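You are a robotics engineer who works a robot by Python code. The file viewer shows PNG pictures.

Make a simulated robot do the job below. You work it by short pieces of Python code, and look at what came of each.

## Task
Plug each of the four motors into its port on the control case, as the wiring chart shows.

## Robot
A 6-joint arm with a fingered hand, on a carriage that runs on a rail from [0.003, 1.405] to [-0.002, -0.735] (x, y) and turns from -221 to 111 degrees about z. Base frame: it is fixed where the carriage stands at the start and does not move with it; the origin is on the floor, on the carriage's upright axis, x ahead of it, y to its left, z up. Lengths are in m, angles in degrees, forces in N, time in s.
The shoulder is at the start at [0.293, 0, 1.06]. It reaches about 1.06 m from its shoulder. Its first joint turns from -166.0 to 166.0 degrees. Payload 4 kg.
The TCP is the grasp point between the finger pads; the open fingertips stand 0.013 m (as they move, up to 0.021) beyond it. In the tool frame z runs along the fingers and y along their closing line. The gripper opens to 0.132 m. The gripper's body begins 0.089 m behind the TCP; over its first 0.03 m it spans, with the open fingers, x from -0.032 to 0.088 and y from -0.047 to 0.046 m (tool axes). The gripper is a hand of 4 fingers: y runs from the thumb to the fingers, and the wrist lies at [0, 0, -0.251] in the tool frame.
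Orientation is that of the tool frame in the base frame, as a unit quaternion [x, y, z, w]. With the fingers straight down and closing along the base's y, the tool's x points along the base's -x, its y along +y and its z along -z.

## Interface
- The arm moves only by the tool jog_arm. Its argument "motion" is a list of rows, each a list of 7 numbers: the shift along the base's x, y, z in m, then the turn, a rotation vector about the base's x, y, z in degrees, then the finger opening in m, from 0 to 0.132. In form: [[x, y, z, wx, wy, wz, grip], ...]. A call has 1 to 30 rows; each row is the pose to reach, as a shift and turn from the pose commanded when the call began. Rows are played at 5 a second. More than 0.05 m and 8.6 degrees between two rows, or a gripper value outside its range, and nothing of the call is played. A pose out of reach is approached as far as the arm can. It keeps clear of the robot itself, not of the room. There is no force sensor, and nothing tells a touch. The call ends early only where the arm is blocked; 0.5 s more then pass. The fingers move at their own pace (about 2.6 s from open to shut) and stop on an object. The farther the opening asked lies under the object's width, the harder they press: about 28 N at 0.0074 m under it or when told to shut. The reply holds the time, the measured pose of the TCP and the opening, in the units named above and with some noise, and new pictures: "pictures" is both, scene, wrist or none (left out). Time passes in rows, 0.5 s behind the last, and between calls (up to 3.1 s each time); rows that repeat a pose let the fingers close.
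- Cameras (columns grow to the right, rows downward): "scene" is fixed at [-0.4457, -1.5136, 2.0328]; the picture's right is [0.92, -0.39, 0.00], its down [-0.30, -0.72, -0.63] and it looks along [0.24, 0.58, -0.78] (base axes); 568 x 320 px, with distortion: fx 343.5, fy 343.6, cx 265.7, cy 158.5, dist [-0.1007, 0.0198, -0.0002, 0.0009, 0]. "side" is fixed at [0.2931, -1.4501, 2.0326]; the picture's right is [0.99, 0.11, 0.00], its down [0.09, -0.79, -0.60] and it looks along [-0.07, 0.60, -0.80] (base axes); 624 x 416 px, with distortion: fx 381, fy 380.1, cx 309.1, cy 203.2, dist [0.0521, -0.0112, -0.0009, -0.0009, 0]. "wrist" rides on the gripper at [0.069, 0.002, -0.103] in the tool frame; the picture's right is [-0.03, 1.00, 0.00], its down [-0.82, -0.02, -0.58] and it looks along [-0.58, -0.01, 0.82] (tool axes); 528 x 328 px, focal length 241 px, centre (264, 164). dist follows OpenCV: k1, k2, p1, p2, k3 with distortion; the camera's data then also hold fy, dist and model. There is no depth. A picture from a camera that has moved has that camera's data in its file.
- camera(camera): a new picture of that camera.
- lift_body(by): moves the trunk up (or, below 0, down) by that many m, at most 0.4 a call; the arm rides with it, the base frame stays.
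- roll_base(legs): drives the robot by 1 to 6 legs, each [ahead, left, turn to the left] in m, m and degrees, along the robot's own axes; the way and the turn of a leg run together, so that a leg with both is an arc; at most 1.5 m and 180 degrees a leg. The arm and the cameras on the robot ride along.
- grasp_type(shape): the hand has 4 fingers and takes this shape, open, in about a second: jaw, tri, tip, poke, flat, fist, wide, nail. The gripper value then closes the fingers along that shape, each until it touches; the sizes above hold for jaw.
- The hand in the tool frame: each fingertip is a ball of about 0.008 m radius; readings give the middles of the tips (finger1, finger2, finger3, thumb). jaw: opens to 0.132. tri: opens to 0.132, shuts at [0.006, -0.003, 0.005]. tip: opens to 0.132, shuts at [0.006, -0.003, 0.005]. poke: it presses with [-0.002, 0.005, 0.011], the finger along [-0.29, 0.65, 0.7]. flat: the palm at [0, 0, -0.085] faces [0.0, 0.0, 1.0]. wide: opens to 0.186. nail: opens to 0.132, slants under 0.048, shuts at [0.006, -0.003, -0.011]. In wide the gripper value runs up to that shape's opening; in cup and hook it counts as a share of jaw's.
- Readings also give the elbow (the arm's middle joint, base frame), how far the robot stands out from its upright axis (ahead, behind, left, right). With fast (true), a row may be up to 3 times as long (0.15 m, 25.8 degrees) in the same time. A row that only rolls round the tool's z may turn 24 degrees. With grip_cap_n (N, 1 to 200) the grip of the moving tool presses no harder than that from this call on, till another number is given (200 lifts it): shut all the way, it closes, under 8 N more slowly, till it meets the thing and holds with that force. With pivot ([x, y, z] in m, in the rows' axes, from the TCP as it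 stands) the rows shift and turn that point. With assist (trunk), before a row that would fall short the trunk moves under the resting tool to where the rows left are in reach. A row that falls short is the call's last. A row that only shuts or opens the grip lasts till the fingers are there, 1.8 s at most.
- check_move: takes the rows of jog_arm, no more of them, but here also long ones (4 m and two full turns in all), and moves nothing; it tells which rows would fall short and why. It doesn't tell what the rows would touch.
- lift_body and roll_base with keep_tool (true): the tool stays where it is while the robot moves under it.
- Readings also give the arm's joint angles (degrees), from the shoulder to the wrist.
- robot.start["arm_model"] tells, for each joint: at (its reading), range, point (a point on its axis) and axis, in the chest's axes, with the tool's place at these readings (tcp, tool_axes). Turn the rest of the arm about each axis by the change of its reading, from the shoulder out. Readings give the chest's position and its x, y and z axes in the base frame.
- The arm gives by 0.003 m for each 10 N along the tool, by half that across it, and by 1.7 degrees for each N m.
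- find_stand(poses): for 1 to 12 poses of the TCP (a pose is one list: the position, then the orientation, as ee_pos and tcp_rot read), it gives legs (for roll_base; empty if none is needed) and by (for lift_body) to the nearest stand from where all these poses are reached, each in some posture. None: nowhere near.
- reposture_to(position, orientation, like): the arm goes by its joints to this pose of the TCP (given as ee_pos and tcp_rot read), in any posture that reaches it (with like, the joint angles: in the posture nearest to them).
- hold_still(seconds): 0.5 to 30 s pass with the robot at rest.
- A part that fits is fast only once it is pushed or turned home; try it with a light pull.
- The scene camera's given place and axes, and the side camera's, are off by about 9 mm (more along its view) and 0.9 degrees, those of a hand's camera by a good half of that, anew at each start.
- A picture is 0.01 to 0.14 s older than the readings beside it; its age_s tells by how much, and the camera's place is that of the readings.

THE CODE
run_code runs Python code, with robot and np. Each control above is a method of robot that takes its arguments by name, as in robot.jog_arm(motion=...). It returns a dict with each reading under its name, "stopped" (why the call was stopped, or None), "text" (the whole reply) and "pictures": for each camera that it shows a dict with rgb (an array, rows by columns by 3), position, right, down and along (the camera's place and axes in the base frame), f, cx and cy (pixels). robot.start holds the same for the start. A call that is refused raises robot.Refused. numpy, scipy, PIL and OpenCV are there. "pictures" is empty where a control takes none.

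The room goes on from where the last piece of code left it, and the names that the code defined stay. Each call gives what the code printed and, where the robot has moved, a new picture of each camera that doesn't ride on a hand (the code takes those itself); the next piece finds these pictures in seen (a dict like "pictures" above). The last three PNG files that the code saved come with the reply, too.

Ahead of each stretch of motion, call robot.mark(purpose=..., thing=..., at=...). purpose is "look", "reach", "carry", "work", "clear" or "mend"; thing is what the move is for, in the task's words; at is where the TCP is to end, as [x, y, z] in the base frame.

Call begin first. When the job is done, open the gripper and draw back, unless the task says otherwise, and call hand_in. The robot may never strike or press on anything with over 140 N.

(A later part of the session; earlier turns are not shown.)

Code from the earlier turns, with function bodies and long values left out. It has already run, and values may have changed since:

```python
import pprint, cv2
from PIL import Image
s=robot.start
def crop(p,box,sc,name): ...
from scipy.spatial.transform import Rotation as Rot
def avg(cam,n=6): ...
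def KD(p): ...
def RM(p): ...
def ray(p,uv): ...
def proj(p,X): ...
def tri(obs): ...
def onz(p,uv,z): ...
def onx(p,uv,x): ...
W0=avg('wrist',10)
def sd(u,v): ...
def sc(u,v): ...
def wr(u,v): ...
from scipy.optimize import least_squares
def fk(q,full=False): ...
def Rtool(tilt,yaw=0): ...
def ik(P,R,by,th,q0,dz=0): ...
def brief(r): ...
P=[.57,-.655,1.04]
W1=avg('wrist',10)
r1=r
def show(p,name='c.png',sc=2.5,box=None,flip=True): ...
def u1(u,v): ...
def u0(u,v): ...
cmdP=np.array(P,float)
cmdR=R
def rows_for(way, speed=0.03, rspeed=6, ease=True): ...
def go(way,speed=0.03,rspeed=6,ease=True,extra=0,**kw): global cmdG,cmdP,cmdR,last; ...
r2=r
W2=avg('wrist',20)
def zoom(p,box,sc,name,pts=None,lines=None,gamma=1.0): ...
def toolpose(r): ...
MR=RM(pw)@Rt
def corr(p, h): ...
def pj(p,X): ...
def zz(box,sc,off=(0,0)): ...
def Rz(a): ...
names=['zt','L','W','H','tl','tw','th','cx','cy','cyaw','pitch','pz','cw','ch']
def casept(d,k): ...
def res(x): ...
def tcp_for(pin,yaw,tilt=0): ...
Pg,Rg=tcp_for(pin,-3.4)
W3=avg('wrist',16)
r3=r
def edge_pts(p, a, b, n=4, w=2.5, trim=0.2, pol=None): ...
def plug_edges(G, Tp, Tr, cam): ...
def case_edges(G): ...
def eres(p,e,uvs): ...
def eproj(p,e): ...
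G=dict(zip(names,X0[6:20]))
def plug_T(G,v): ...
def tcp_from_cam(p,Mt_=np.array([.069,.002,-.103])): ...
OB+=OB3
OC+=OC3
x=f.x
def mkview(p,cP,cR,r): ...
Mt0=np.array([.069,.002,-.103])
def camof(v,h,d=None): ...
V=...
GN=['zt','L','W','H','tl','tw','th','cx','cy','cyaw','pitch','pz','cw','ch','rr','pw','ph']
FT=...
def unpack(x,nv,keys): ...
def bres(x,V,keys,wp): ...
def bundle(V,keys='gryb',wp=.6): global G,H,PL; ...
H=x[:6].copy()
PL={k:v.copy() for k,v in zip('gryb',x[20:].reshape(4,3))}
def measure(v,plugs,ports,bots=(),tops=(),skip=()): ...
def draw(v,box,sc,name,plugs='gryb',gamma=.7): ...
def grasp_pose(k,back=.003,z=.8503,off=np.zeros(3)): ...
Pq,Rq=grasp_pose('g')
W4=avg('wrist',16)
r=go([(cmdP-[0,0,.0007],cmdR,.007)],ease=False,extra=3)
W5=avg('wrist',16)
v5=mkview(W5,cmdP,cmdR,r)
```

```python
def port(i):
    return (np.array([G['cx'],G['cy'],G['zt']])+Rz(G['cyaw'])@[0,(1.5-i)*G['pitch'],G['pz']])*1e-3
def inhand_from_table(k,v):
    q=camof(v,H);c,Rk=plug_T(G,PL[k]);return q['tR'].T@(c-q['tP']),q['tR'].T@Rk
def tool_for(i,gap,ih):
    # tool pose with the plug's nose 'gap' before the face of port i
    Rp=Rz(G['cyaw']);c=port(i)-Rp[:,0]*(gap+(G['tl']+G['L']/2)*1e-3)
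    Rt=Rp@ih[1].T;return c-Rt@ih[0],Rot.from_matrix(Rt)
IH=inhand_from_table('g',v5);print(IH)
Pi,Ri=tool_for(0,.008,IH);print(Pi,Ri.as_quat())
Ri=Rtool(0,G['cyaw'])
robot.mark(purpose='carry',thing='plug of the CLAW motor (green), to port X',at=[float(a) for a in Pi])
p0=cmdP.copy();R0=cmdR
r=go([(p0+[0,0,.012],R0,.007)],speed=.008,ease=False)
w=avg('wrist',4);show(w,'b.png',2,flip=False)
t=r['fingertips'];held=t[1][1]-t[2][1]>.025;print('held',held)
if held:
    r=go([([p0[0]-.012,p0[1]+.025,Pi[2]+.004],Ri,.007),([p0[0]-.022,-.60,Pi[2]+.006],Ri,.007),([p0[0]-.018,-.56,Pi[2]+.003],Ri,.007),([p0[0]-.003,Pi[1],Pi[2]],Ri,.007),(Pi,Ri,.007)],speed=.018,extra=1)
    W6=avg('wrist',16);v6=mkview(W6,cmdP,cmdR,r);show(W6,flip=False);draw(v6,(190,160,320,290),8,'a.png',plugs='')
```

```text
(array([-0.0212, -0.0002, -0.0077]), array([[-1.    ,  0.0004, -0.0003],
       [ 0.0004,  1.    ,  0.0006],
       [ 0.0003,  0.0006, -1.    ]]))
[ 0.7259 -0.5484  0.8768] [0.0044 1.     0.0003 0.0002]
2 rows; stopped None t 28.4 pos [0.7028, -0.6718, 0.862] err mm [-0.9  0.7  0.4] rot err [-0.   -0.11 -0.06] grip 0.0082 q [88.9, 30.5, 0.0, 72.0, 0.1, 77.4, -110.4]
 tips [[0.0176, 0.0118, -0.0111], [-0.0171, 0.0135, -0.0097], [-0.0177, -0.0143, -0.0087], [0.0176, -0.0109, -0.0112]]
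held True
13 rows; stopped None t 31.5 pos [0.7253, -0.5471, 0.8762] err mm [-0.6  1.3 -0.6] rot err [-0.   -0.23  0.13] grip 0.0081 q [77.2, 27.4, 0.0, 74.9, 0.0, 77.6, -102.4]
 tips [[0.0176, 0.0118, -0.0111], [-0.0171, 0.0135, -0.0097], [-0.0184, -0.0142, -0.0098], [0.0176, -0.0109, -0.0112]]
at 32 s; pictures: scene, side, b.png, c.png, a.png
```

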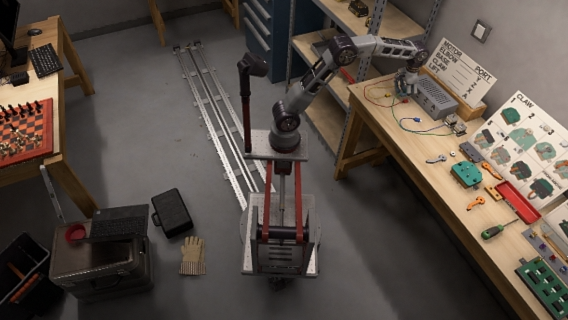

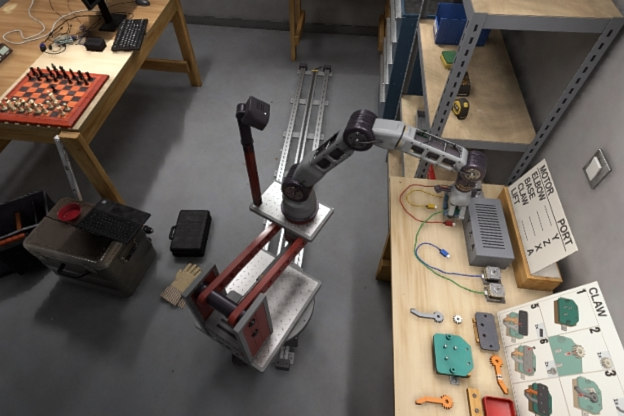

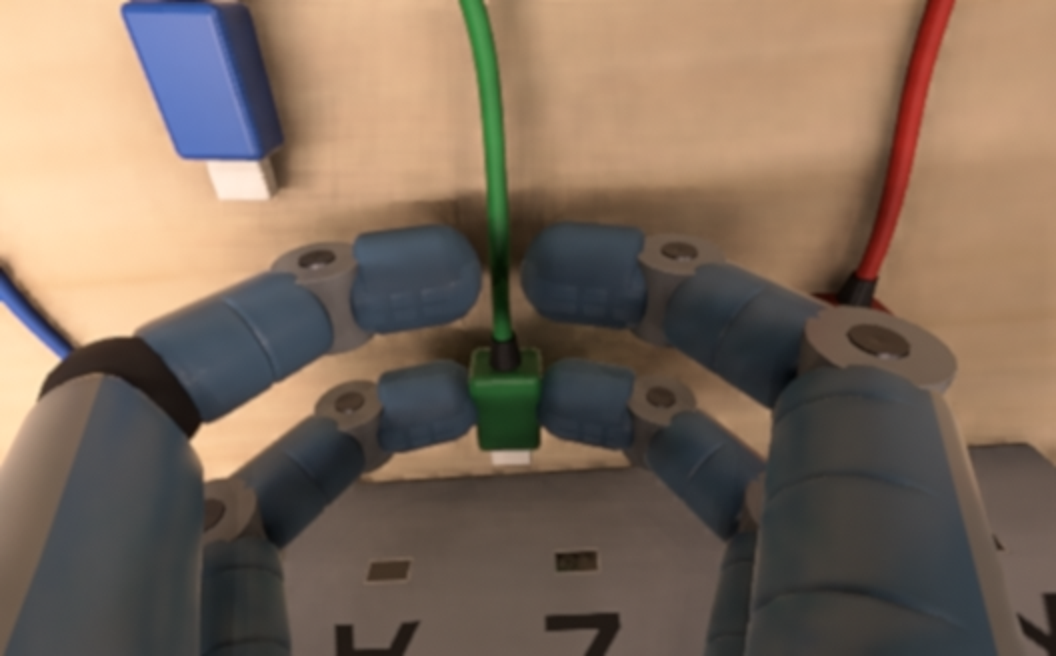

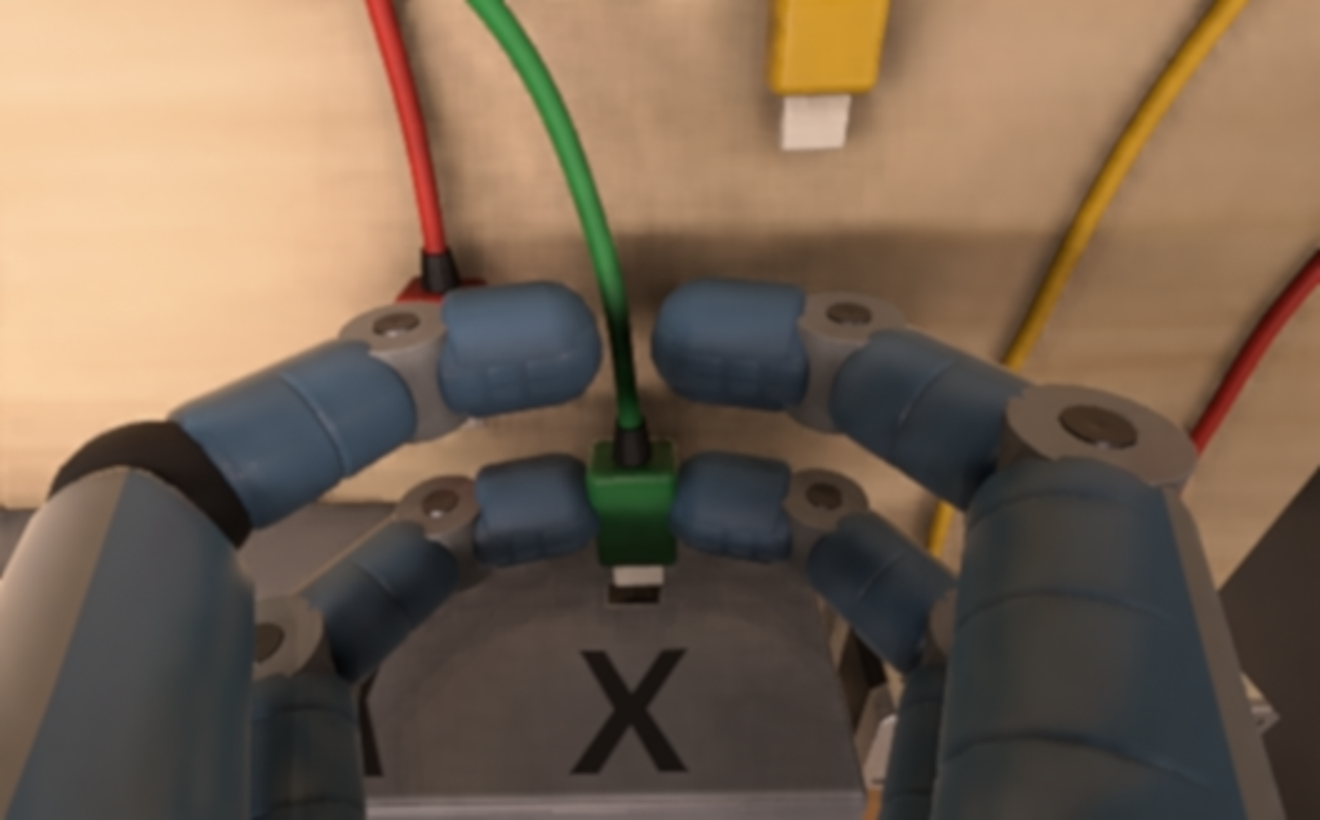

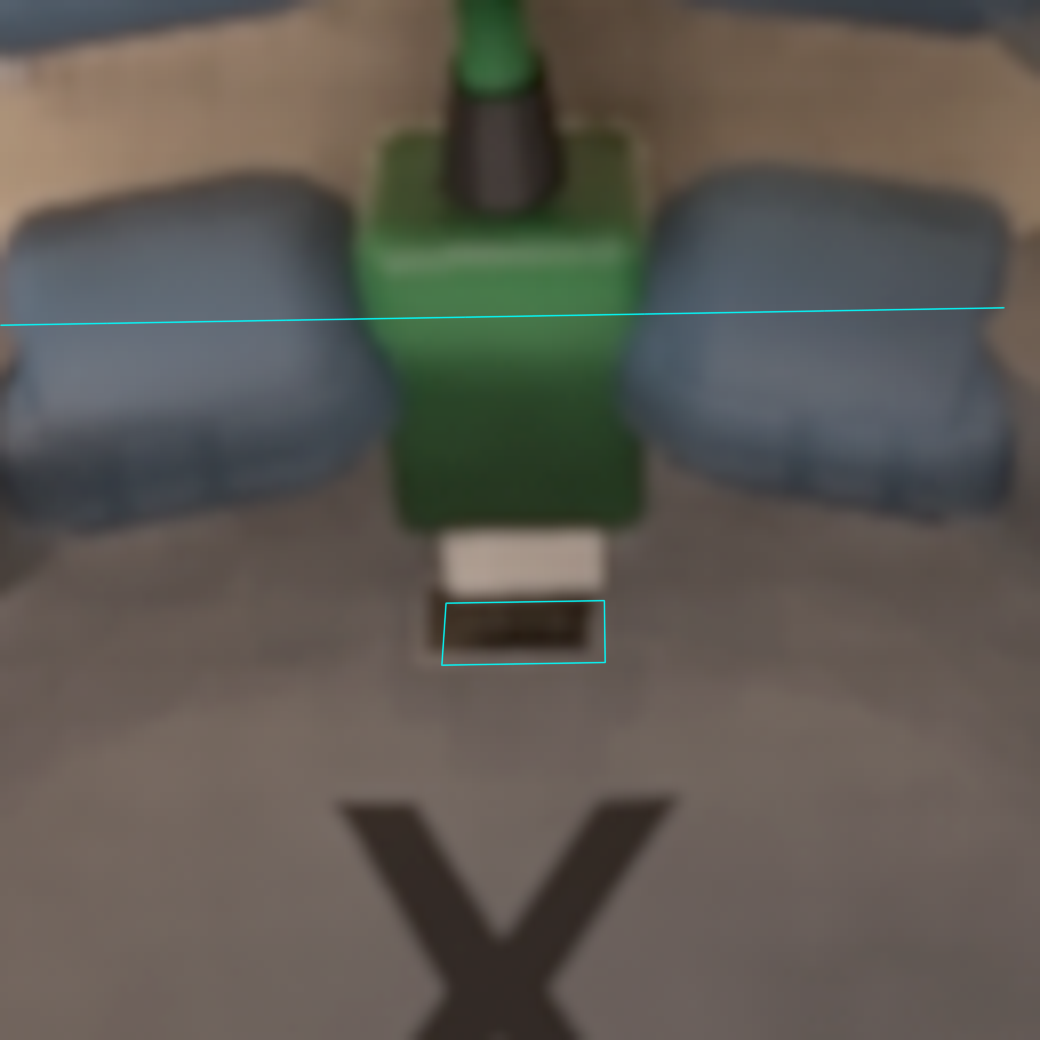

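```python
def shift_measure(v,ports,duv,keys=None):
    q=camof(v,H);CE=case_edges(G)
    for key in keys or [('p',i,o,sg) for i in ports for o in 'hv' for sg in(-1,1)]:
        a,b=eproj(q,CE[key])+np.array(duv);u=edge_pts(v['img'],a,b,2 if key[2]=='h' else 1,w=1.5,trim=.25)
        if u: v['obs'].append(('case',key,u,.15))
V.append(v6)
v6['pts']=[('case','p0',zz((190,160),8)(509,618))]
v6['pts']+=[('plug','y',2,-1,1,zz((0,0),2.5)(782,150)),('plug','y',2,1,1,zz((0,0),2.5)(847,148))]
f=bundle(V,wp=1.)
for it in range(2):
    measure(V[1],'gryb',[],range(1,15),range(1,15));measure(V[2],'gryb',[2,3],range(4,8),range(4,8),skip=[('r','t')])
    measure(v6,'y',[],[7,8,9],range(11,15));shift_measure(v6,[],(0,0),[('p',0,'h',1),('p',0,'v',1),('p',0,'v',-1)]);v6['pts']=[]
    f=bundle(V,wp=1.5)
draw(v6,(130,0,400,328),4,'a.png',plugs='yr');draw(V[1],(170,100,380,180),7,'b.png')
```

```text
rms 0.9438766400495756 455 h [ 0.53 -0.46  0.05 -3.06  3.71  7.95] [0.14 0.14 0.15 1.23 0.35 1.44]
{'zt': (852.1, 1.48), 'L': (24.85, 0.16), 'W': (15.89, 0.09), 'H': (11.26, 0.29), 'tl': (9.3, 0.1), 'tw': (10.7, 0.08), 'th': (4.32, 0.27), 'cx': (775.31, 1.45), 'cy': (-632.47, 0.49), 'cyaw': (-0.44, 0.27), 'pitch': (55.15, 0.21), 'pz': (32.35, 0.25), 'cw': (246.83, 1.08), 'ch': (75.31, 0.6), 'rr': (0.44, 0.23), 'pw': (11.61, 0.09), 'ph': (5.33, 0.08)}
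{'g': array([ 724.2562, -674.1009,   -4.1346]), 'r': array([ 722.8045, -588.176 ,   -3.3678]), 'y': array([ 663.8665, -514.9663,    0.082 ]), 'b': array([ 648.205 , -721.3914,   -6.1268])}
[[-0.02  0.02  0.02  0.02  0.    0.01]
 [ 0.09 -0.55  0.28 -0.05  0.19 -0.16]
 [ 0.36  0.35 -0.55  0.07  0.01 -0.13]
 [-0.63 -0.11 -0.21  0.06 -0.16  0.13]
 [-0.23  0.14  0.05  0.04 -0.03 -0.  ]
 [ 0.29  0.06  0.31 -0.04 -0.04  0.13]]
ft [ 0.6  0.1 -0.3  0.1 -0.1  0.2]
rms 0.9837032025904404 498 h [ 0.43 -0.42  0.09 -3.88  3.73  8.71] [0.14 0.13 0.15 1.23 0.34 1.46]
{'zt': (851.18, 1.51), 'L': (25.02, 0.17), 'W': (15.93, 0.1), 'H': (11.74, 0.3), 'tl': (9.14, 0.1), 'tw': (10.76, 0.07), 'th': (4.56, 0.28), 'cx': (775.81, 1.43), 'cy': (-632.6, 0.49), 'cyaw': (-0.31, 0.25), 'pitch': (55.13, 0.21), 'pz': (32.34, 0.24), 'cw': (246.85, 1.07), 'ch': (74.35, 0.41), 'rr': (0.85, 0.23), 'pw': (11.62, 0.08), 'ph': (5.32, 0.08)}
{'g': array([ 724.5686, -674.2037,   -4.12  ]), 'r': array([ 723.157 , -588.3661,   -3.641 ]), 'y': array([ 664.4597, -515.0449,   -0.8086]), 'b': array([ 648.8321, -721.5541,   -5.8437])}
[[ 0.01  0.02  0.06 -0.   -0.04  0.03]
 [ 0.1  -0.51  0.44 -0.02  0.19 -0.15]
 [ 0.34  0.41 -0.57  0.09  0.1  -0.13]
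 [-0.6  -0.11 -0.15  0.03 -0.14  0.12]
 [-0.27  0.13  0.15  0.02 -0.   -0.03]
 [ 0.29  0.01  0.01 -0.01 -0.12  0.24]]
ft [ 0.5 -0.1 -0.2  0.3 -0.1  0.2]
rms 0.9895911801560465 494 h [ 0.45 -0.44  0.07 -3.61  3.72  8.45] [0.14 0.14 0.15 1.24 0.34 1.47]
{'zt': (851.29, 1.52), 'L': (25.09, 0.17), 'W': (15.97, 0.1), 'H': (11.87, 0.31), 'tl': (9.03, 0.09), 'tw': (10.76, 0.07), 'th': (4.68, 0.28), 'cx': (775.79, 1.43), 'cy': (-632.57, 0.49), 'cyaw': (-0.41, 0.26), 'pitch': (55.16, 0.21), 'pz': (32.42, 0.25), 'cw': (247.02, 1.06), 'ch': (74.44, 0.4), 'rr': (1.0, 0.24), 'pw': (11.63, 0.08), 'ph': (5.32, 0.08)}
{'g': array([ 724.436 , -674.179 ,   -4.1203]), 'r': array([ 722.9788, -588.3127,   -3.7566]), 'y': array([ 664.3593, -514.9729,   -0.8464]), 'b': array([ 648.6367, -721.5002,   -5.7684])}
[[ 0.01  0.03  0.05  0.   -0.03  0.03]
 [ 0.07 -0.53  0.36 -0.03  0.16 -0.17]
 [ 0.44  0.38 -0.59  0.09  0.09 -0.15]
 [-0.57 -0.12 -0.22  0.05 -0.14  0.12]
 [-0.24  0.13  0.08  0.03  0.01 -0.03]
 [ 0.22  0.03  0.2  -0.02 -0.14  0.31]]
ft [ 0.5 -0.  -0.2  0.2 -0.1  0.2]
at 32 s; pictures: a.png, b.png
```

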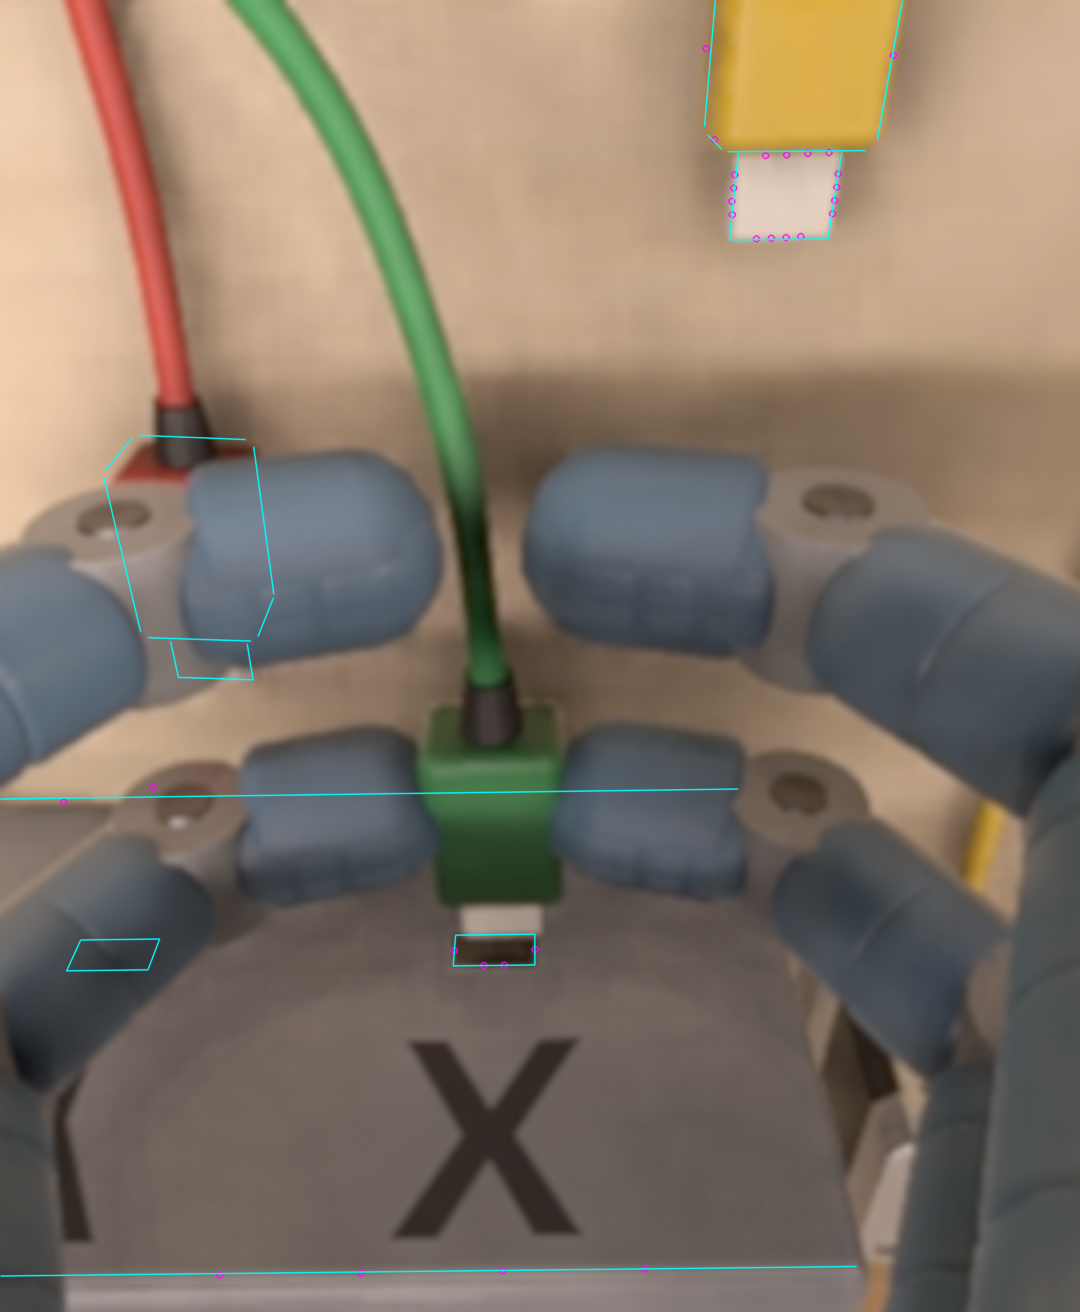

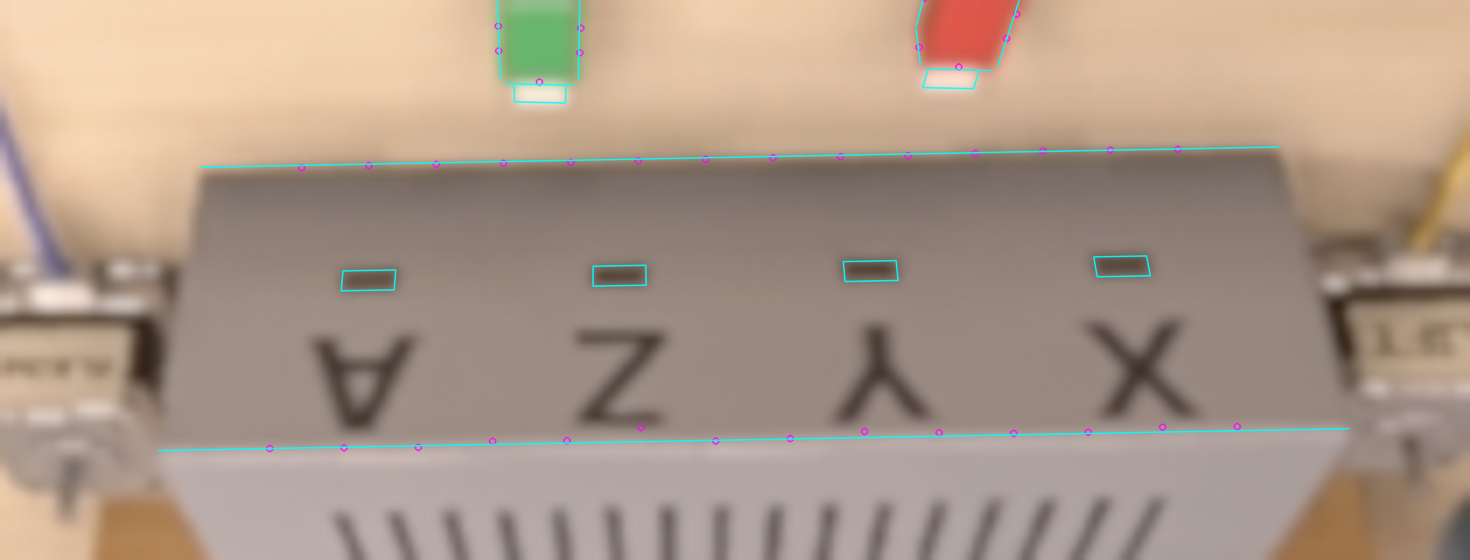

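```python
def lin(p):
    if '_lin' not in p: p['_lin']=dict(rgb=255*(p['rgb']/255.)**2.2*2)
    return p['_lin']
def toolcam():
    Rn=Rot.from_rotvec(np.radians(H[:3])).as_matrix()@MR
    return dict(position=Mt0+H[3:]*1e-3,right=Rn[0],down=Rn[1],along=Rn[2],f=241.3,cx=263.5,cy=163.5)
def hand_edges(ih):
    q=toolcam();E=plug_edges(G,ih[0],ih[1],q['position']);L,W,Hh,rr=[G[k]*1e-3 for k in('L','W','H','rr')]
    w_=lambda l:ih[0]+ih[1]@np.array(l);o={}
    o['tipF']=E[('t','f')];o['tipL']=E[('t',-1)];o['tipR']=E[('t',1)];o['front']=E[('b',1,1,1)]
    for n,sy in(('L',-1),('R',1)):
        o['side'+n]=(w_([L/2-.008,sy*(W/2-rr),Hh/2-rr]),w_([L/2-rr,sy*(W/2-rr),Hh/2-rr]),rr,ih[0],True)
        o['rear'+n]=(w_([-L/2+rr,sy*.0035,-Hh/2+rr]),w_([-L/2+rr,sy*.0075,-Hh/2+rr]),rr,ih[0],True)
    o['rtop']=(w_([-L/2+.3*rr,-.006,Hh/2-.3*rr]),w_([-L/2+.3*rr,.006,Hh/2-.3*rr]),0,w_([L/2,0,Hh/2]),True)
    return q,o
def hand_meas(p,ih,w=2.5):
    q,E=hand_edges(ih);o={}
    for k,e in E.items():
        a,b=eproj(q,e);u=edge_pts(lin(p),a,b,2 if k in('tipF','front','rtop') else 1,w=w,trim=.25)
        if u: o[k]=u
    return o
IH=inhand_from_table('g',V[4]);q,E=hand_edges(IH)
for nm,p in[('W4',W4),('W5',W5),('lift',w),('W6',W6)]:
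    o=hand_meas(p,IH);print(nm,{k:np.round(eres(q,E[k],u),2).tolist() for k,u in o.items()})
Image.fromarray(np.hstack([zoom(p,(228,165,280,250),9,None,gamma=.7) for p in(W4,w,W6)])).save('a.png')
```

```text
W4 {'tipF': [-0.04, -0.06], 'tipL': [-0.39], 'tipR': [-0.82], 'front': [0.38, 0.42], 'sideL': [0.43], 'rearL': [0.0], 'sideR': [1.01], 'rtop': [-0.35, 0.07]}
W5 {'tipF': [0.13, 0.08], 'tipL': [-0.5], 'tipR': [-0.85], 'front': [0.45, 0.52], 'sideL': [0.43], 'rearL': [-0.17], 'sideR': [1.06], 'rtop': [-0.67, -0.11]}
lift {'tipF': [-0.66, -0.61], 'tipL': [-0.41], 'tipR': [-0.87], 'front': [-0.54, -0.51], 'sideL': [0.6], 'rearL': [2.19], 'sideR': [0.4], 'rearR': [0.03], 'rtop': [1.22, 1.15]}
W6 {'tipF': [0.95, 0.74], 'tipL': [-0.12], 'tipR': [-0.59], 'front': [0.59, 0.62], 'sideL': [0.38], 'rearL': [-0.48], 'sideR': [0.6], 'rearR': [-0.93], 'rtop': [0.22, 0.23]}
at 32 s; pictures: a.png
```

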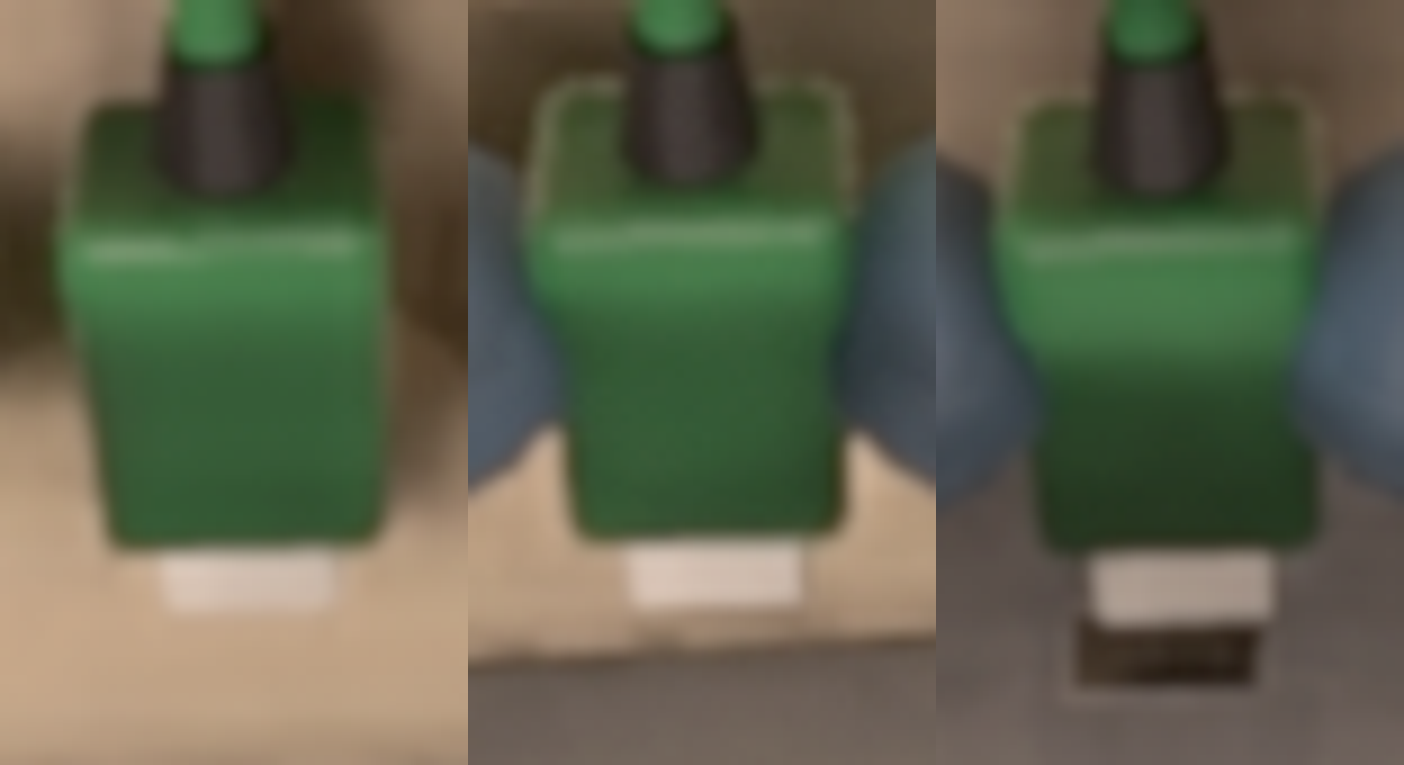

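```python
BIAS={'tipF':.2,'tipL':-.3,'tipR':-.7,'front':.45,'sideL':.42,'sideR':.7,'rearL':-.2,'rearR':-.6,'rtop':-.1}
SIG={'tipF':.25,'tipL':.2,'tipR':.2,'front':.2,'sideL':.4,'sideR':.4,'rearL':1,'rearR':1,'rtop':.4}
def ih_d(ih,d): return ih[0]+ih[1]@d[:3]*1e-3,ih[1]@Rot.from_rotvec(np.radians(d[3:])).as_matrix()
def fit_hand(p,ih,sx=.3,skip=()):
    d=np.zeros(6)
    for it in range(3):
        o=hand_meas(p,ih_d(ih,d),w=3.5 if it==0 else 2);o={k:u for k,u in o.items() if k not in skip}
        def f(d):
            q,E=hand_edges(ih_d(ih,d))
            return np.concatenate([(eres(q,E[k],u)-BIAS[k])/SIG[k] for k,u in o.items()]+[d/[sx,1.5,1.,1.,3,2]])
        r=least_squares(f,d,loss='soft_l1');d=r.x
    print('in-hand change (mm, deg; +pitch = nose down)',np.round(d,2),'rms',round(float(np.sqrt(np.mean(r.fun**2))),2),list(o))
    return ih_d(ih,d)
def nose_err(v,ih,i):
    q=camof(v,H);c=q['tP']+q['tR']@ih[0];Rp=q['tR']@ih[1];nose=c+Rp[:,0]*(G['L']/2+G['tl'])*1e-3
    Rc=Rz(G['cyaw']);e=Rc.T@(nose-port(i));a=np.degrees(Rot.from_matrix(Rc.T@Rp).as_rotvec())
    print('nose - port (mm)',np.round(e*1e3,2),'angles',np.round(a,2));return e,a
IHg=fit_hand(W6,IH);e,a=nose_err(v6,IHg,0);nose_err(v6,IH,0);print(cmdP,camof(v6,H)['tP'])
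```

```text
in-hand change (mm, deg; +pitch = nose down) [ 0.03 -0.02  0.02 -0.07 -1.02  0.06] rms 0.35 ['tipF', 'tipL', 'tipR', 'front', 'sideL', 'rearL', 'sideR', 'rearR', 'rtop']
nose - port (mm) [-7.66  1.61  0.78] angles [-0.18 -1.28  0.38]
nose - port (mm) [-7.69  1.6   0.38] angles [-0.11 -0.26  0.32]
[ 0.7259 -0.5484  0.8768] [ 0.7258 -0.5476  0.8772]
at 32 s; pictures: none, as the robot has not moved
```

```python
def corrected(ih,e,a,gap,gain_a=1.):
    # new commanded pose: nose on the port's axis, 'gap' before the face
    Rc=Rz(G['cyaw']);nl=ih[0]+ih[1][:,0]*(G['L']/2+G['tl'])*1e-3
    n=cmdP+cmdR.apply(nl)+Rc@(np.array([-gap,0,0])-e)
    Rn=Rot.from_rotvec(-np.radians(Rc@a)*gain_a)*cmdR
    return n-Rn.apply(nl),Rn
def look_port(i,ih,plugs='',tops=(),bots=(),keys=None,name='a.png',hand=True,sx=.3,skip=(),w0=3.):
    p=avg('wrist',16);v=mkview(p,cmdP,cmdR,last);CE=case_edges(G)
    keys=[('p',i,'h',1),('p',i,'v',1),('p',i,'v',-1)] if keys is None else keys
    for it in range(3):
        measure(v,plugs,[],bots,tops);q=camof(v,H)
        for key in keys:
            a,b=eproj(q,CE[key]);u=edge_pts(p,a,b,2 if key[2]=='h' else 1,w=w0 if it==0 else 1.5,trim=.25)
            if u: v['obs'].append(('case',key,u,.15))
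        fit_view(v)
    print('view d',np.round(v['d'],2),[o[1] for o in v['obs'] if o[0]=='case'])
    if hand: ih=fit_hand(p,ih,sx,skip)
    overlay(v,ih,name)
    return v,ih
def fit_view(v):
    CE=case_edges(G)
    def f(d):
        q=camof(v,H,d);o=[d/[.6,.6,.6,.15,.15,.15]]
        for k,key,uvs,sg in v['obs']:
            e=CE[key] if k=='case' else plug_edges(G,*plug_T(G,PL[k]),q['position'])[key]
            o.append(eres(q,e,uvs)/sg)
        return np.concatenate(o)
    v['d']=least_squares(f,v['d'],loss='soft_l1').x
def overlay(v,ih,name,box=(205,160,305,328),sc=6):
    q=camof(v,H);lines=[eproj(q,e) for e in case_edges(G).values()];qt,E=hand_edges(ih);lines+=[eproj(qt,e) for e in E.values()]
    Image.fromarray(np.hstack([zoom(v['img'],box,sc,None,gamma=.6),zoom(v['img'],box,sc,None,pts=[u for o in v['obs'] for u in o[2]],lines=lines,gamma=.6)])).save(name)
Pn,Rn=corrected(IHg,e-[0,0,.0001],a,.002,.8)
robot.mark(purpose='work',thing='plug of the CLAW motor (green), into port X',at=[float(Pn[0]+.011),float(Pn[1]),float(Pn[2])])
r=go([(Pn,Rn,.007)],speed=.004,extra=1)
v7,IHg=look_port(0,IHg,'y',range(11,15),keys=[('p',0,'h',1)],w0=1.5);e,a=nose_err(v7,IHg,0)
```

```text
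3 rows; stopped None t 32.6 pos [0.7312, -0.5501, 0.8764] err mm [-0.2 -0.3 -0.5] rot err [0.09 0.   0.09] grip 0.0081 q [77.3, 28.9, 0.0, 72.3, 0.0, 79.8, -102.2]
 tips [[0.0176, 0.0118, -0.0111], [-0.0171, 0.0135, -0.0097], [-0.0184, -0.0142, -0.0098], [0.0176, -0.0109, -0.0112]]
view d [-1.08  0.06  0.44 -0.04 -0.07  0.02] [('top', 13), ('top', 14)]
in-hand change (mm, deg; +pitch = nose down) [ 0.01  0.04  0.05 -0.1  -0.2  -0.18] rms 0.5 ['tipF', 'tipL', 'tipR', 'front', 'sideL', 'rearL', 'rearR', 'rtop']
nose - port (mm) [-2.96 -0.87  0.49] angles [-0.09 -0.3  -0.4 ]
at 33 s; pictures: scene, side, a.png
```

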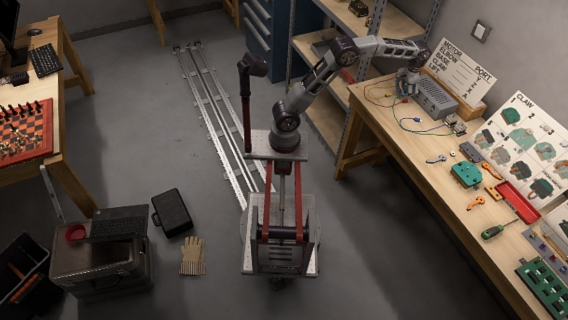

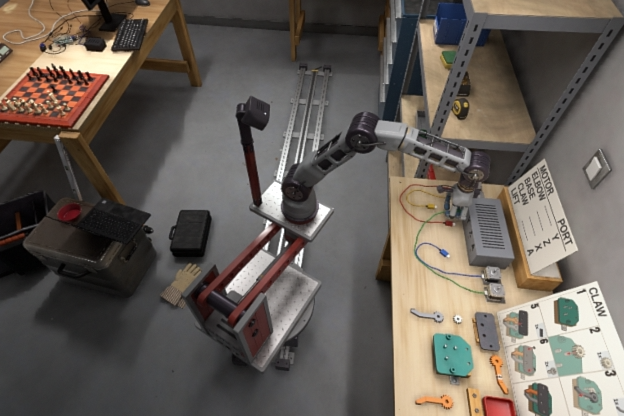

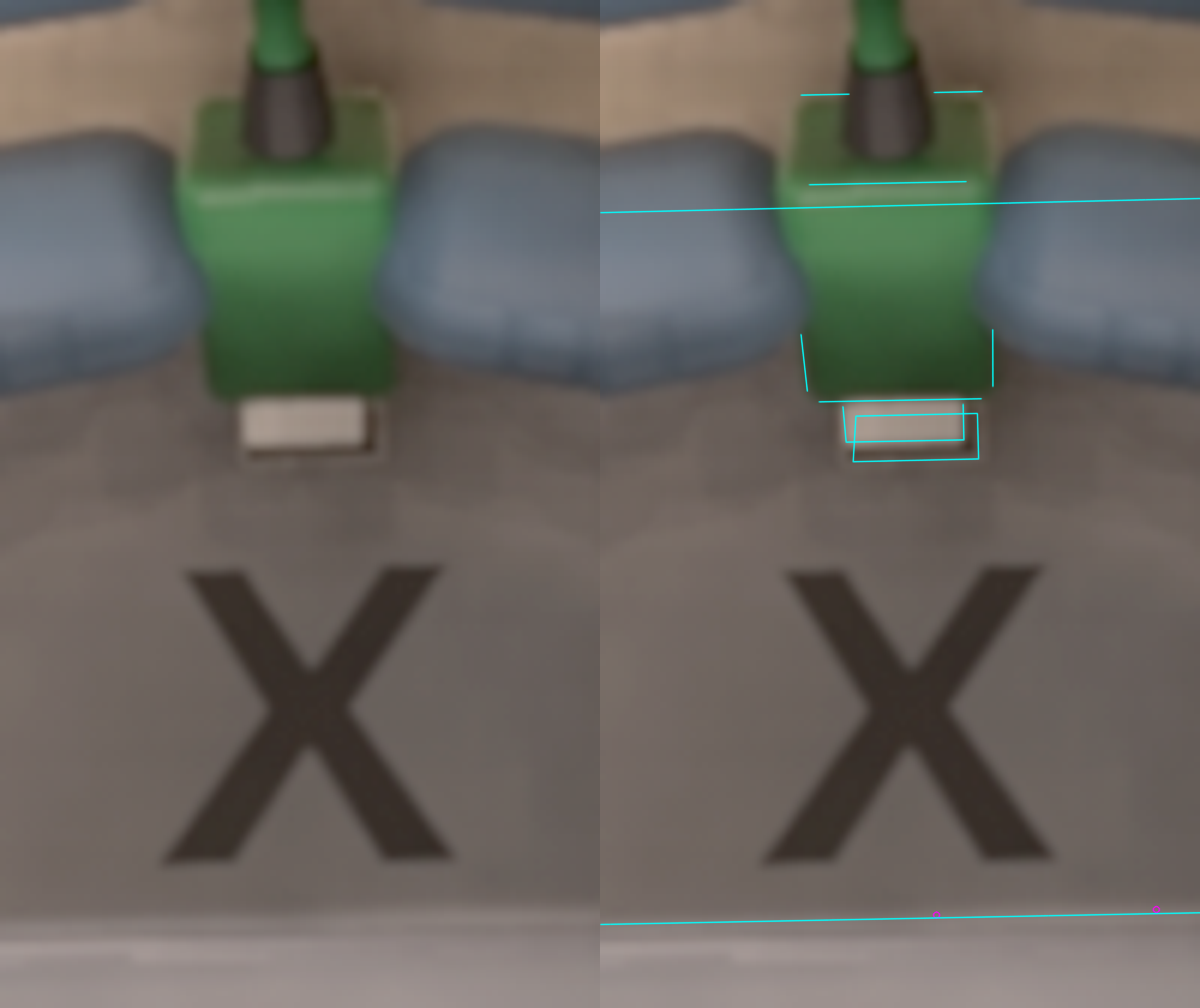

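```python
def onface(q,uv):
    d=RM(q).T@np.array([(uv[0]-q['cx'])/q['f'],(uv[1]-q['cy'])/q['f'],1]);n=Rz(G['cyaw'])[:,0];p0=port(0)
    return q['position']+d*((p0-q['position'])@n)/(d@n)
def letter(v,i):
    q=camof(v,H);Rc=Rz(G['cyaw']);c=pj(q,[port(i)+Rc@[0,y,z] for y in(-.017,.017) for z in(.009,.039)])
    x0,y0=np.floor(c.min(0)).astype(int);x1,y1=np.ceil(c.max(0)).astype(int);y1=min(y1,327)
    gI=cv2.resize(v['img']['rgb'][y0:y1,x0:x1].astype(np.float32).mean(2),None,fx=8,fy=8,interpolation=cv2.INTER_CUBIC)
    m=(gI<(np.percentile(gI,3)+np.median(gI))/2).astype(np.uint8)
    cs_=cv2.findContours(m,cv2.RETR_EXTERNAL,cv2.CHAIN_APPROX_NONE)[0]
    cen=np.array(m.shape[::-1])/2
    cn=max([c for c in cs_ if np.abs(c[:,0].mean(0)-cen)[0]<m.shape[1]*.25],key=cv2.contourArea)
    pl=(cv2.approxPolyDP(cn,7,True)[:,0]+.5)/8-.5+[x0,y0];segs=[]
    for a,b in zip(pl,np.roll(pl,-1,0)):
        if np.linalg.norm(a-b)<6: continue
        u=edge_pts(v['img'],a,b,2,w=1.5,trim=.2)
        if len(u)<2: continue
        A,B=onface(q,u[0]),onface(q,u[1]);A,B=A-(B-A)*.6,B+(B-A)*.6
        segs.append((A,B,0,(A+B)/2+np.cross(B-A,[1,0,0]),True))
    return segs
def track(v,segs,sig=[.6,.6,.6,.15,.15,.15],extra=True):
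    CE=case_edges(G)
    for it in range(4):
        q=camof(v,H);ob=[]
        for e in segs:
            a,b=eproj(q,e);u=edge_pts(v['img'],a,b,2,w=3.5 if it==0 else 1.5,trim=.1)
            if u: ob.append((e,u))
        def f(d):
            q=camof(v,H,d);o=[d/sig]+[eres(q,e,u)/.12 for e,u in ob]
            if extra:
                for k,key,uvs,sg in v['obs']:
                    if k!='case': o.append(eres(q,plug_edges(G,*plug_T(G,PL[k]),q['position'])[key],uvs)/sg/2)
            return np.concatenate(o)
        r=least_squares(f,v['d'],loss='soft_l1');v['d']=r.x
    print('track d',np.round(r.x,2),'n',len(ob),'rms',round(float(np.sqrt(np.mean(r.fun**2))),2),'tool-cmd mm',np.round((camof(v,H)['tP']-v['cP'])*1e3,2))
LET={0:letter(v6,0)};print(len(LET[0]))
print('v6 tool-cmd',(camof(v6,H)['tP']-v6['cP'])*1e3)
track(v7,LET[0]);nose_err(v7,IHg,0)
v7['d']*=0;track(v7,LET[0],extra=False);e,a=nose_err(v7,IHg,0);overlay(v7,IHg,'a.png',(225,200,290,260),10);show(v7['img'],flip=False)
```

```text
12
v6 tool-cmd [-0.0736  0.7835  0.4397]
track d [-0.98  0.18  0.76 -0.15  0.02  0.16] n 12 rms 1.29 tool-cmd mm [-0.97  0.29  1.16]
nose - port (mm) [-2.85 -0.63  0.75] angles [-0.2  -0.2  -0.25]
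track d [-0.65  0.23  0.58 -0.14  0.07  0.08] n 12 rms 1.1 tool-cmd mm [-0.63  0.34  0.98]
nose - port (mm) [-2.51 -0.64  0.54] angles [-0.2  -0.16 -0.34]
at 33 s; pictures: a.png, c.png
```

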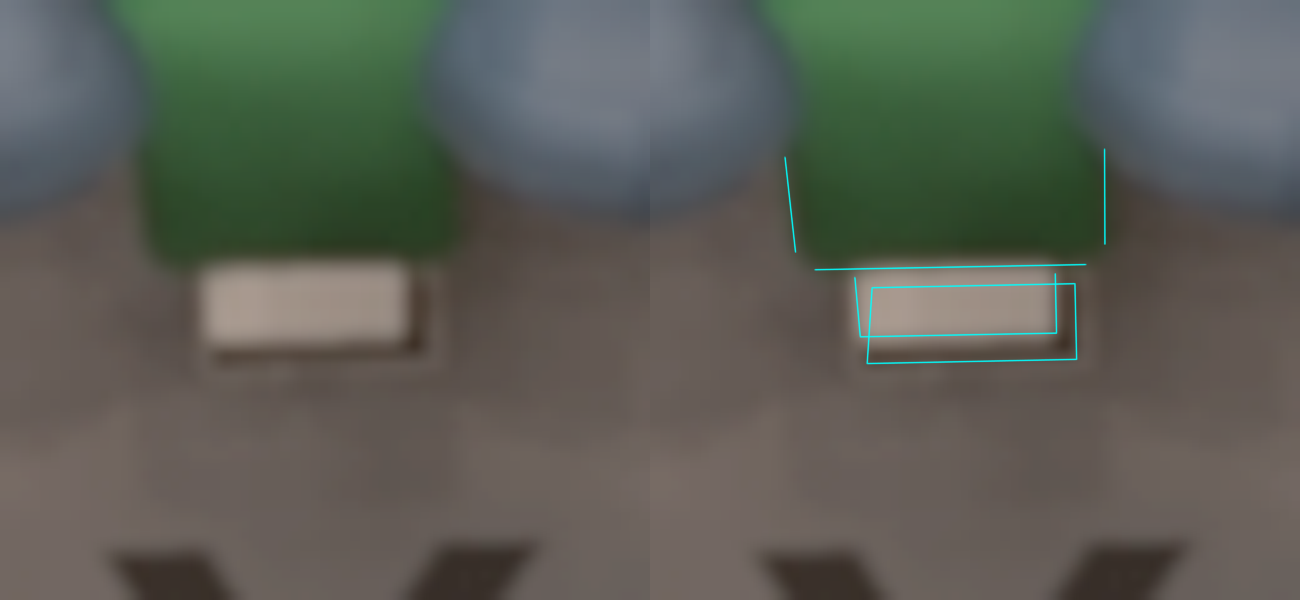

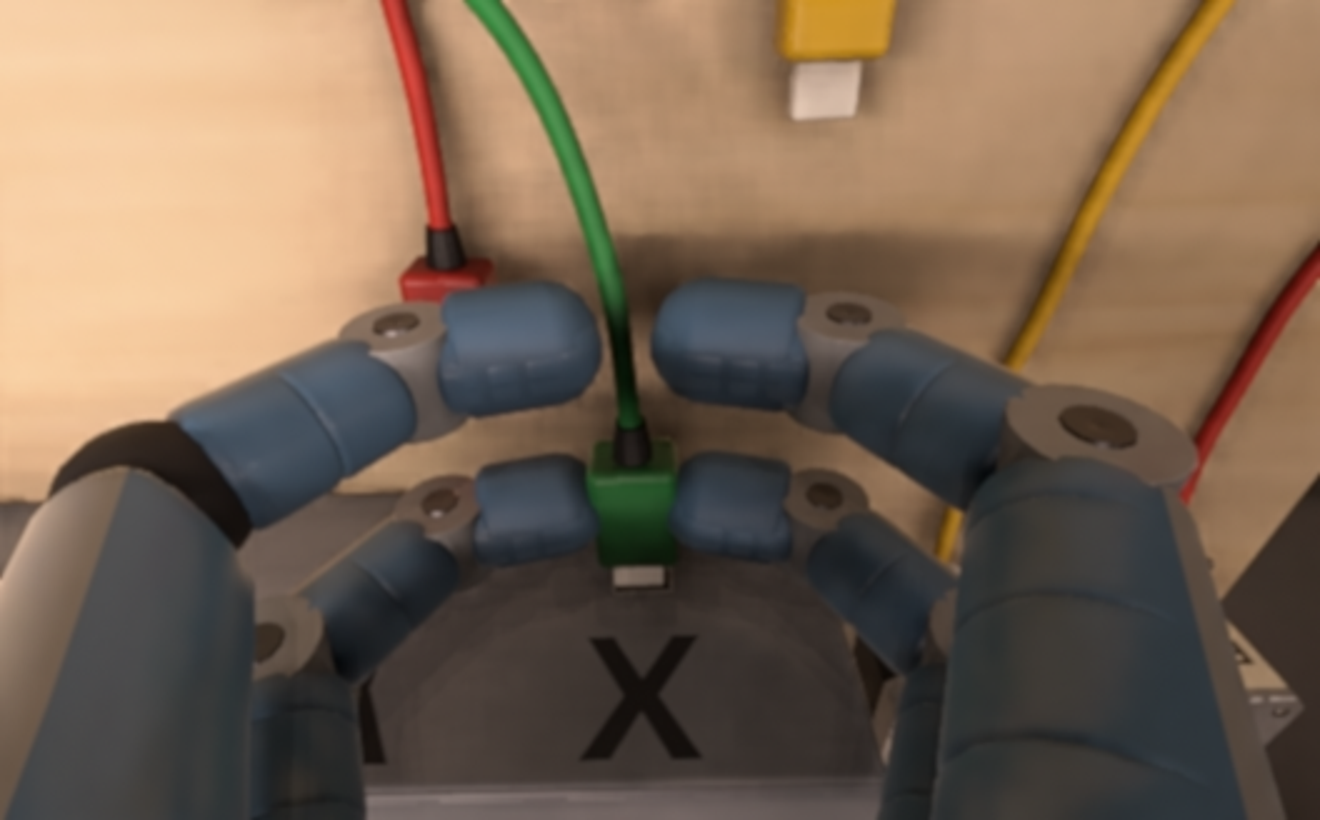

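```python
e=np.array([-2.6,-.65,.5])*1e-3
Pa,Ra=corrected(IHg,e,a*0,.0012);Pb,Rb=corrected(IHg,e,a*0,-.003)
r=go([(Pa,Ra,.007),(Pb,Rb,.007)],speed=.0015,extra=0)
def look2(i,ih,name='a.png',skip=('tipF',),sx=1.,sig=[1.5,.8,.8,.3,.3,.3]):
    p=avg('wrist',12);v=mkview(p,cmdP,cmdR,last);track(v,LET[i],sig,extra=False)
    ih=fit_hand(p,ih,sx,skip);e,a=nose_err(v,ih,i);overlay(v,ih,name,(220,165,295,280),8);return v,ih,e,a
v8,IH8,e,a=look2(0,IHg)
```

```text
5 rows; stopped None t 34.1 pos [0.7355, -0.5485, 0.8765] err mm [-1.5  0.7  0.1] rot err [0.09 0.   0.09] grip 0.0081 q [77.1, 29.7, 0.0, 71.2, 0.0, 80.2, -102.0]
 tips [[0.0176, 0.0118, -0.0111], [-0.0171, 0.0135, -0.0097], [-0.0184, -0.0142, -0.0098], [0.0176, -0.0109, -0.0112]]
track d [-0.16 -0.13  0.4  -0.08 -0.02  0.74] n 12 rms 0.79 tool-cmd mm [-0.92  0.14  0.89]
in-hand change (mm, deg; +pitch = nose down) [ 0.35 -0.14 -0.31  0.04 -1.98  0.18] rms 0.62 ['tipL', 'tipR', 'front', 'rearL', 'rtop']
nose - port (mm) [3.14 0.23 0.43] angles [-0.12 -2.21  0.52]
at 34 s; pictures: scene, side, a.png
```

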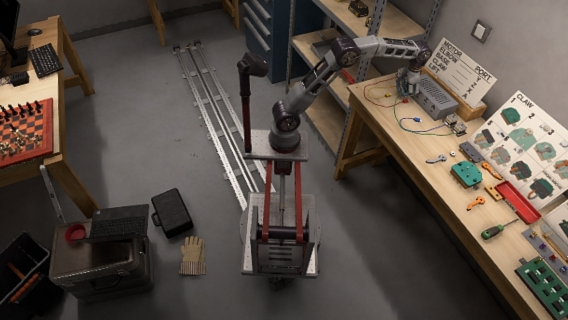

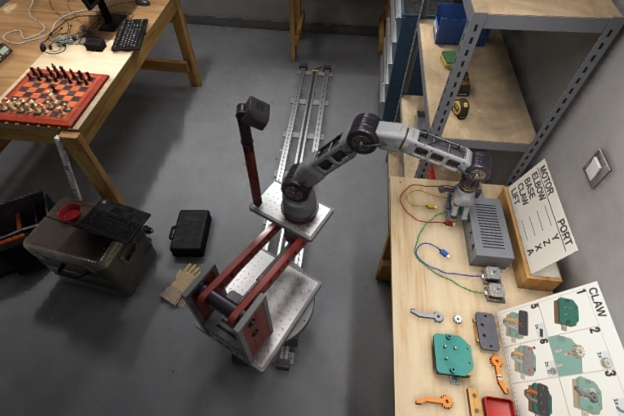

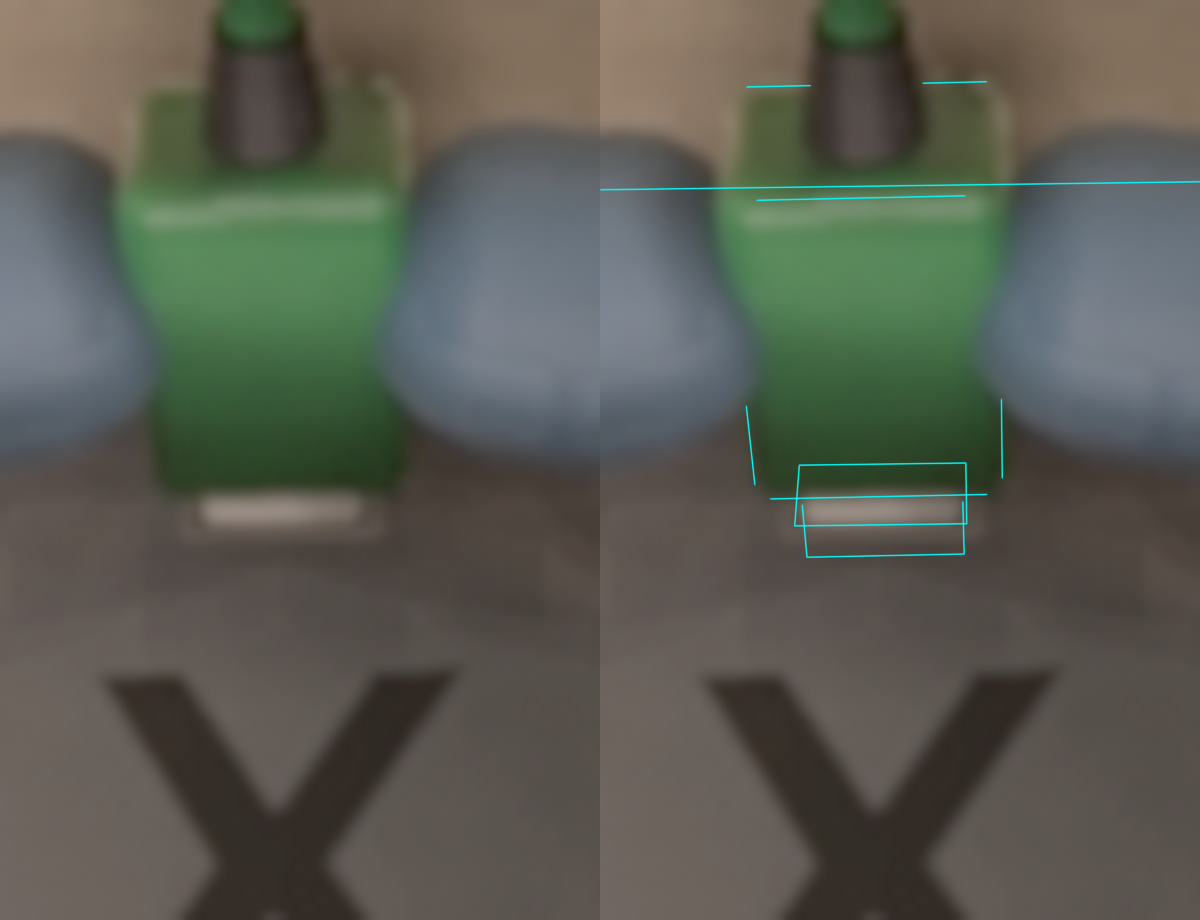

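```python
ax=Rz(G['cyaw'])[:,0]
r=go([(cmdP+ax*.0085,cmdR,.007)],speed=.002,extra=1)
v9,IH9,e,a=look2(0,IHg,skip=('tipF','tipL','tipR'),sx=2,sig=[2.5,.8,.8,.3,.6,.3]);show(v9['img'],flip=False)
```

```text
7 rows; stopped None t 35.8 pos [0.7405, -0.5499, 0.8771] err mm [-5.  -0.7  0.7] rot err [0.09 0.   0.21] grip 0.0081 q [77.0, 30.7, 0.0, 69.5, 0.0, 81.0, -102.0]
 tips [[0.0176, 0.0118, -0.0111], [-0.0171, 0.0135, -0.0097], [-0.0184, -0.0142, -0.0098], [0.0176, -0.0109, -0.0112]]
track d [-0.95  0.37  0.74 -0.07  0.13  0.02] n 12 rms 0.7 tool-cmd mm [-3.58  0.37  1.62]
in-hand change (mm, deg; +pitch = nose down) [-0.52 -0.   -0.09 -0.08  0.    0.4 ] rms 0.17 ['rearL', 'rearR', 'rtop']
nose - port (mm) [8.13 0.16 0.51] angles [-0.24 -0.05  0.05]
at 36 s; pictures: scene, side, a.png, c.png
```

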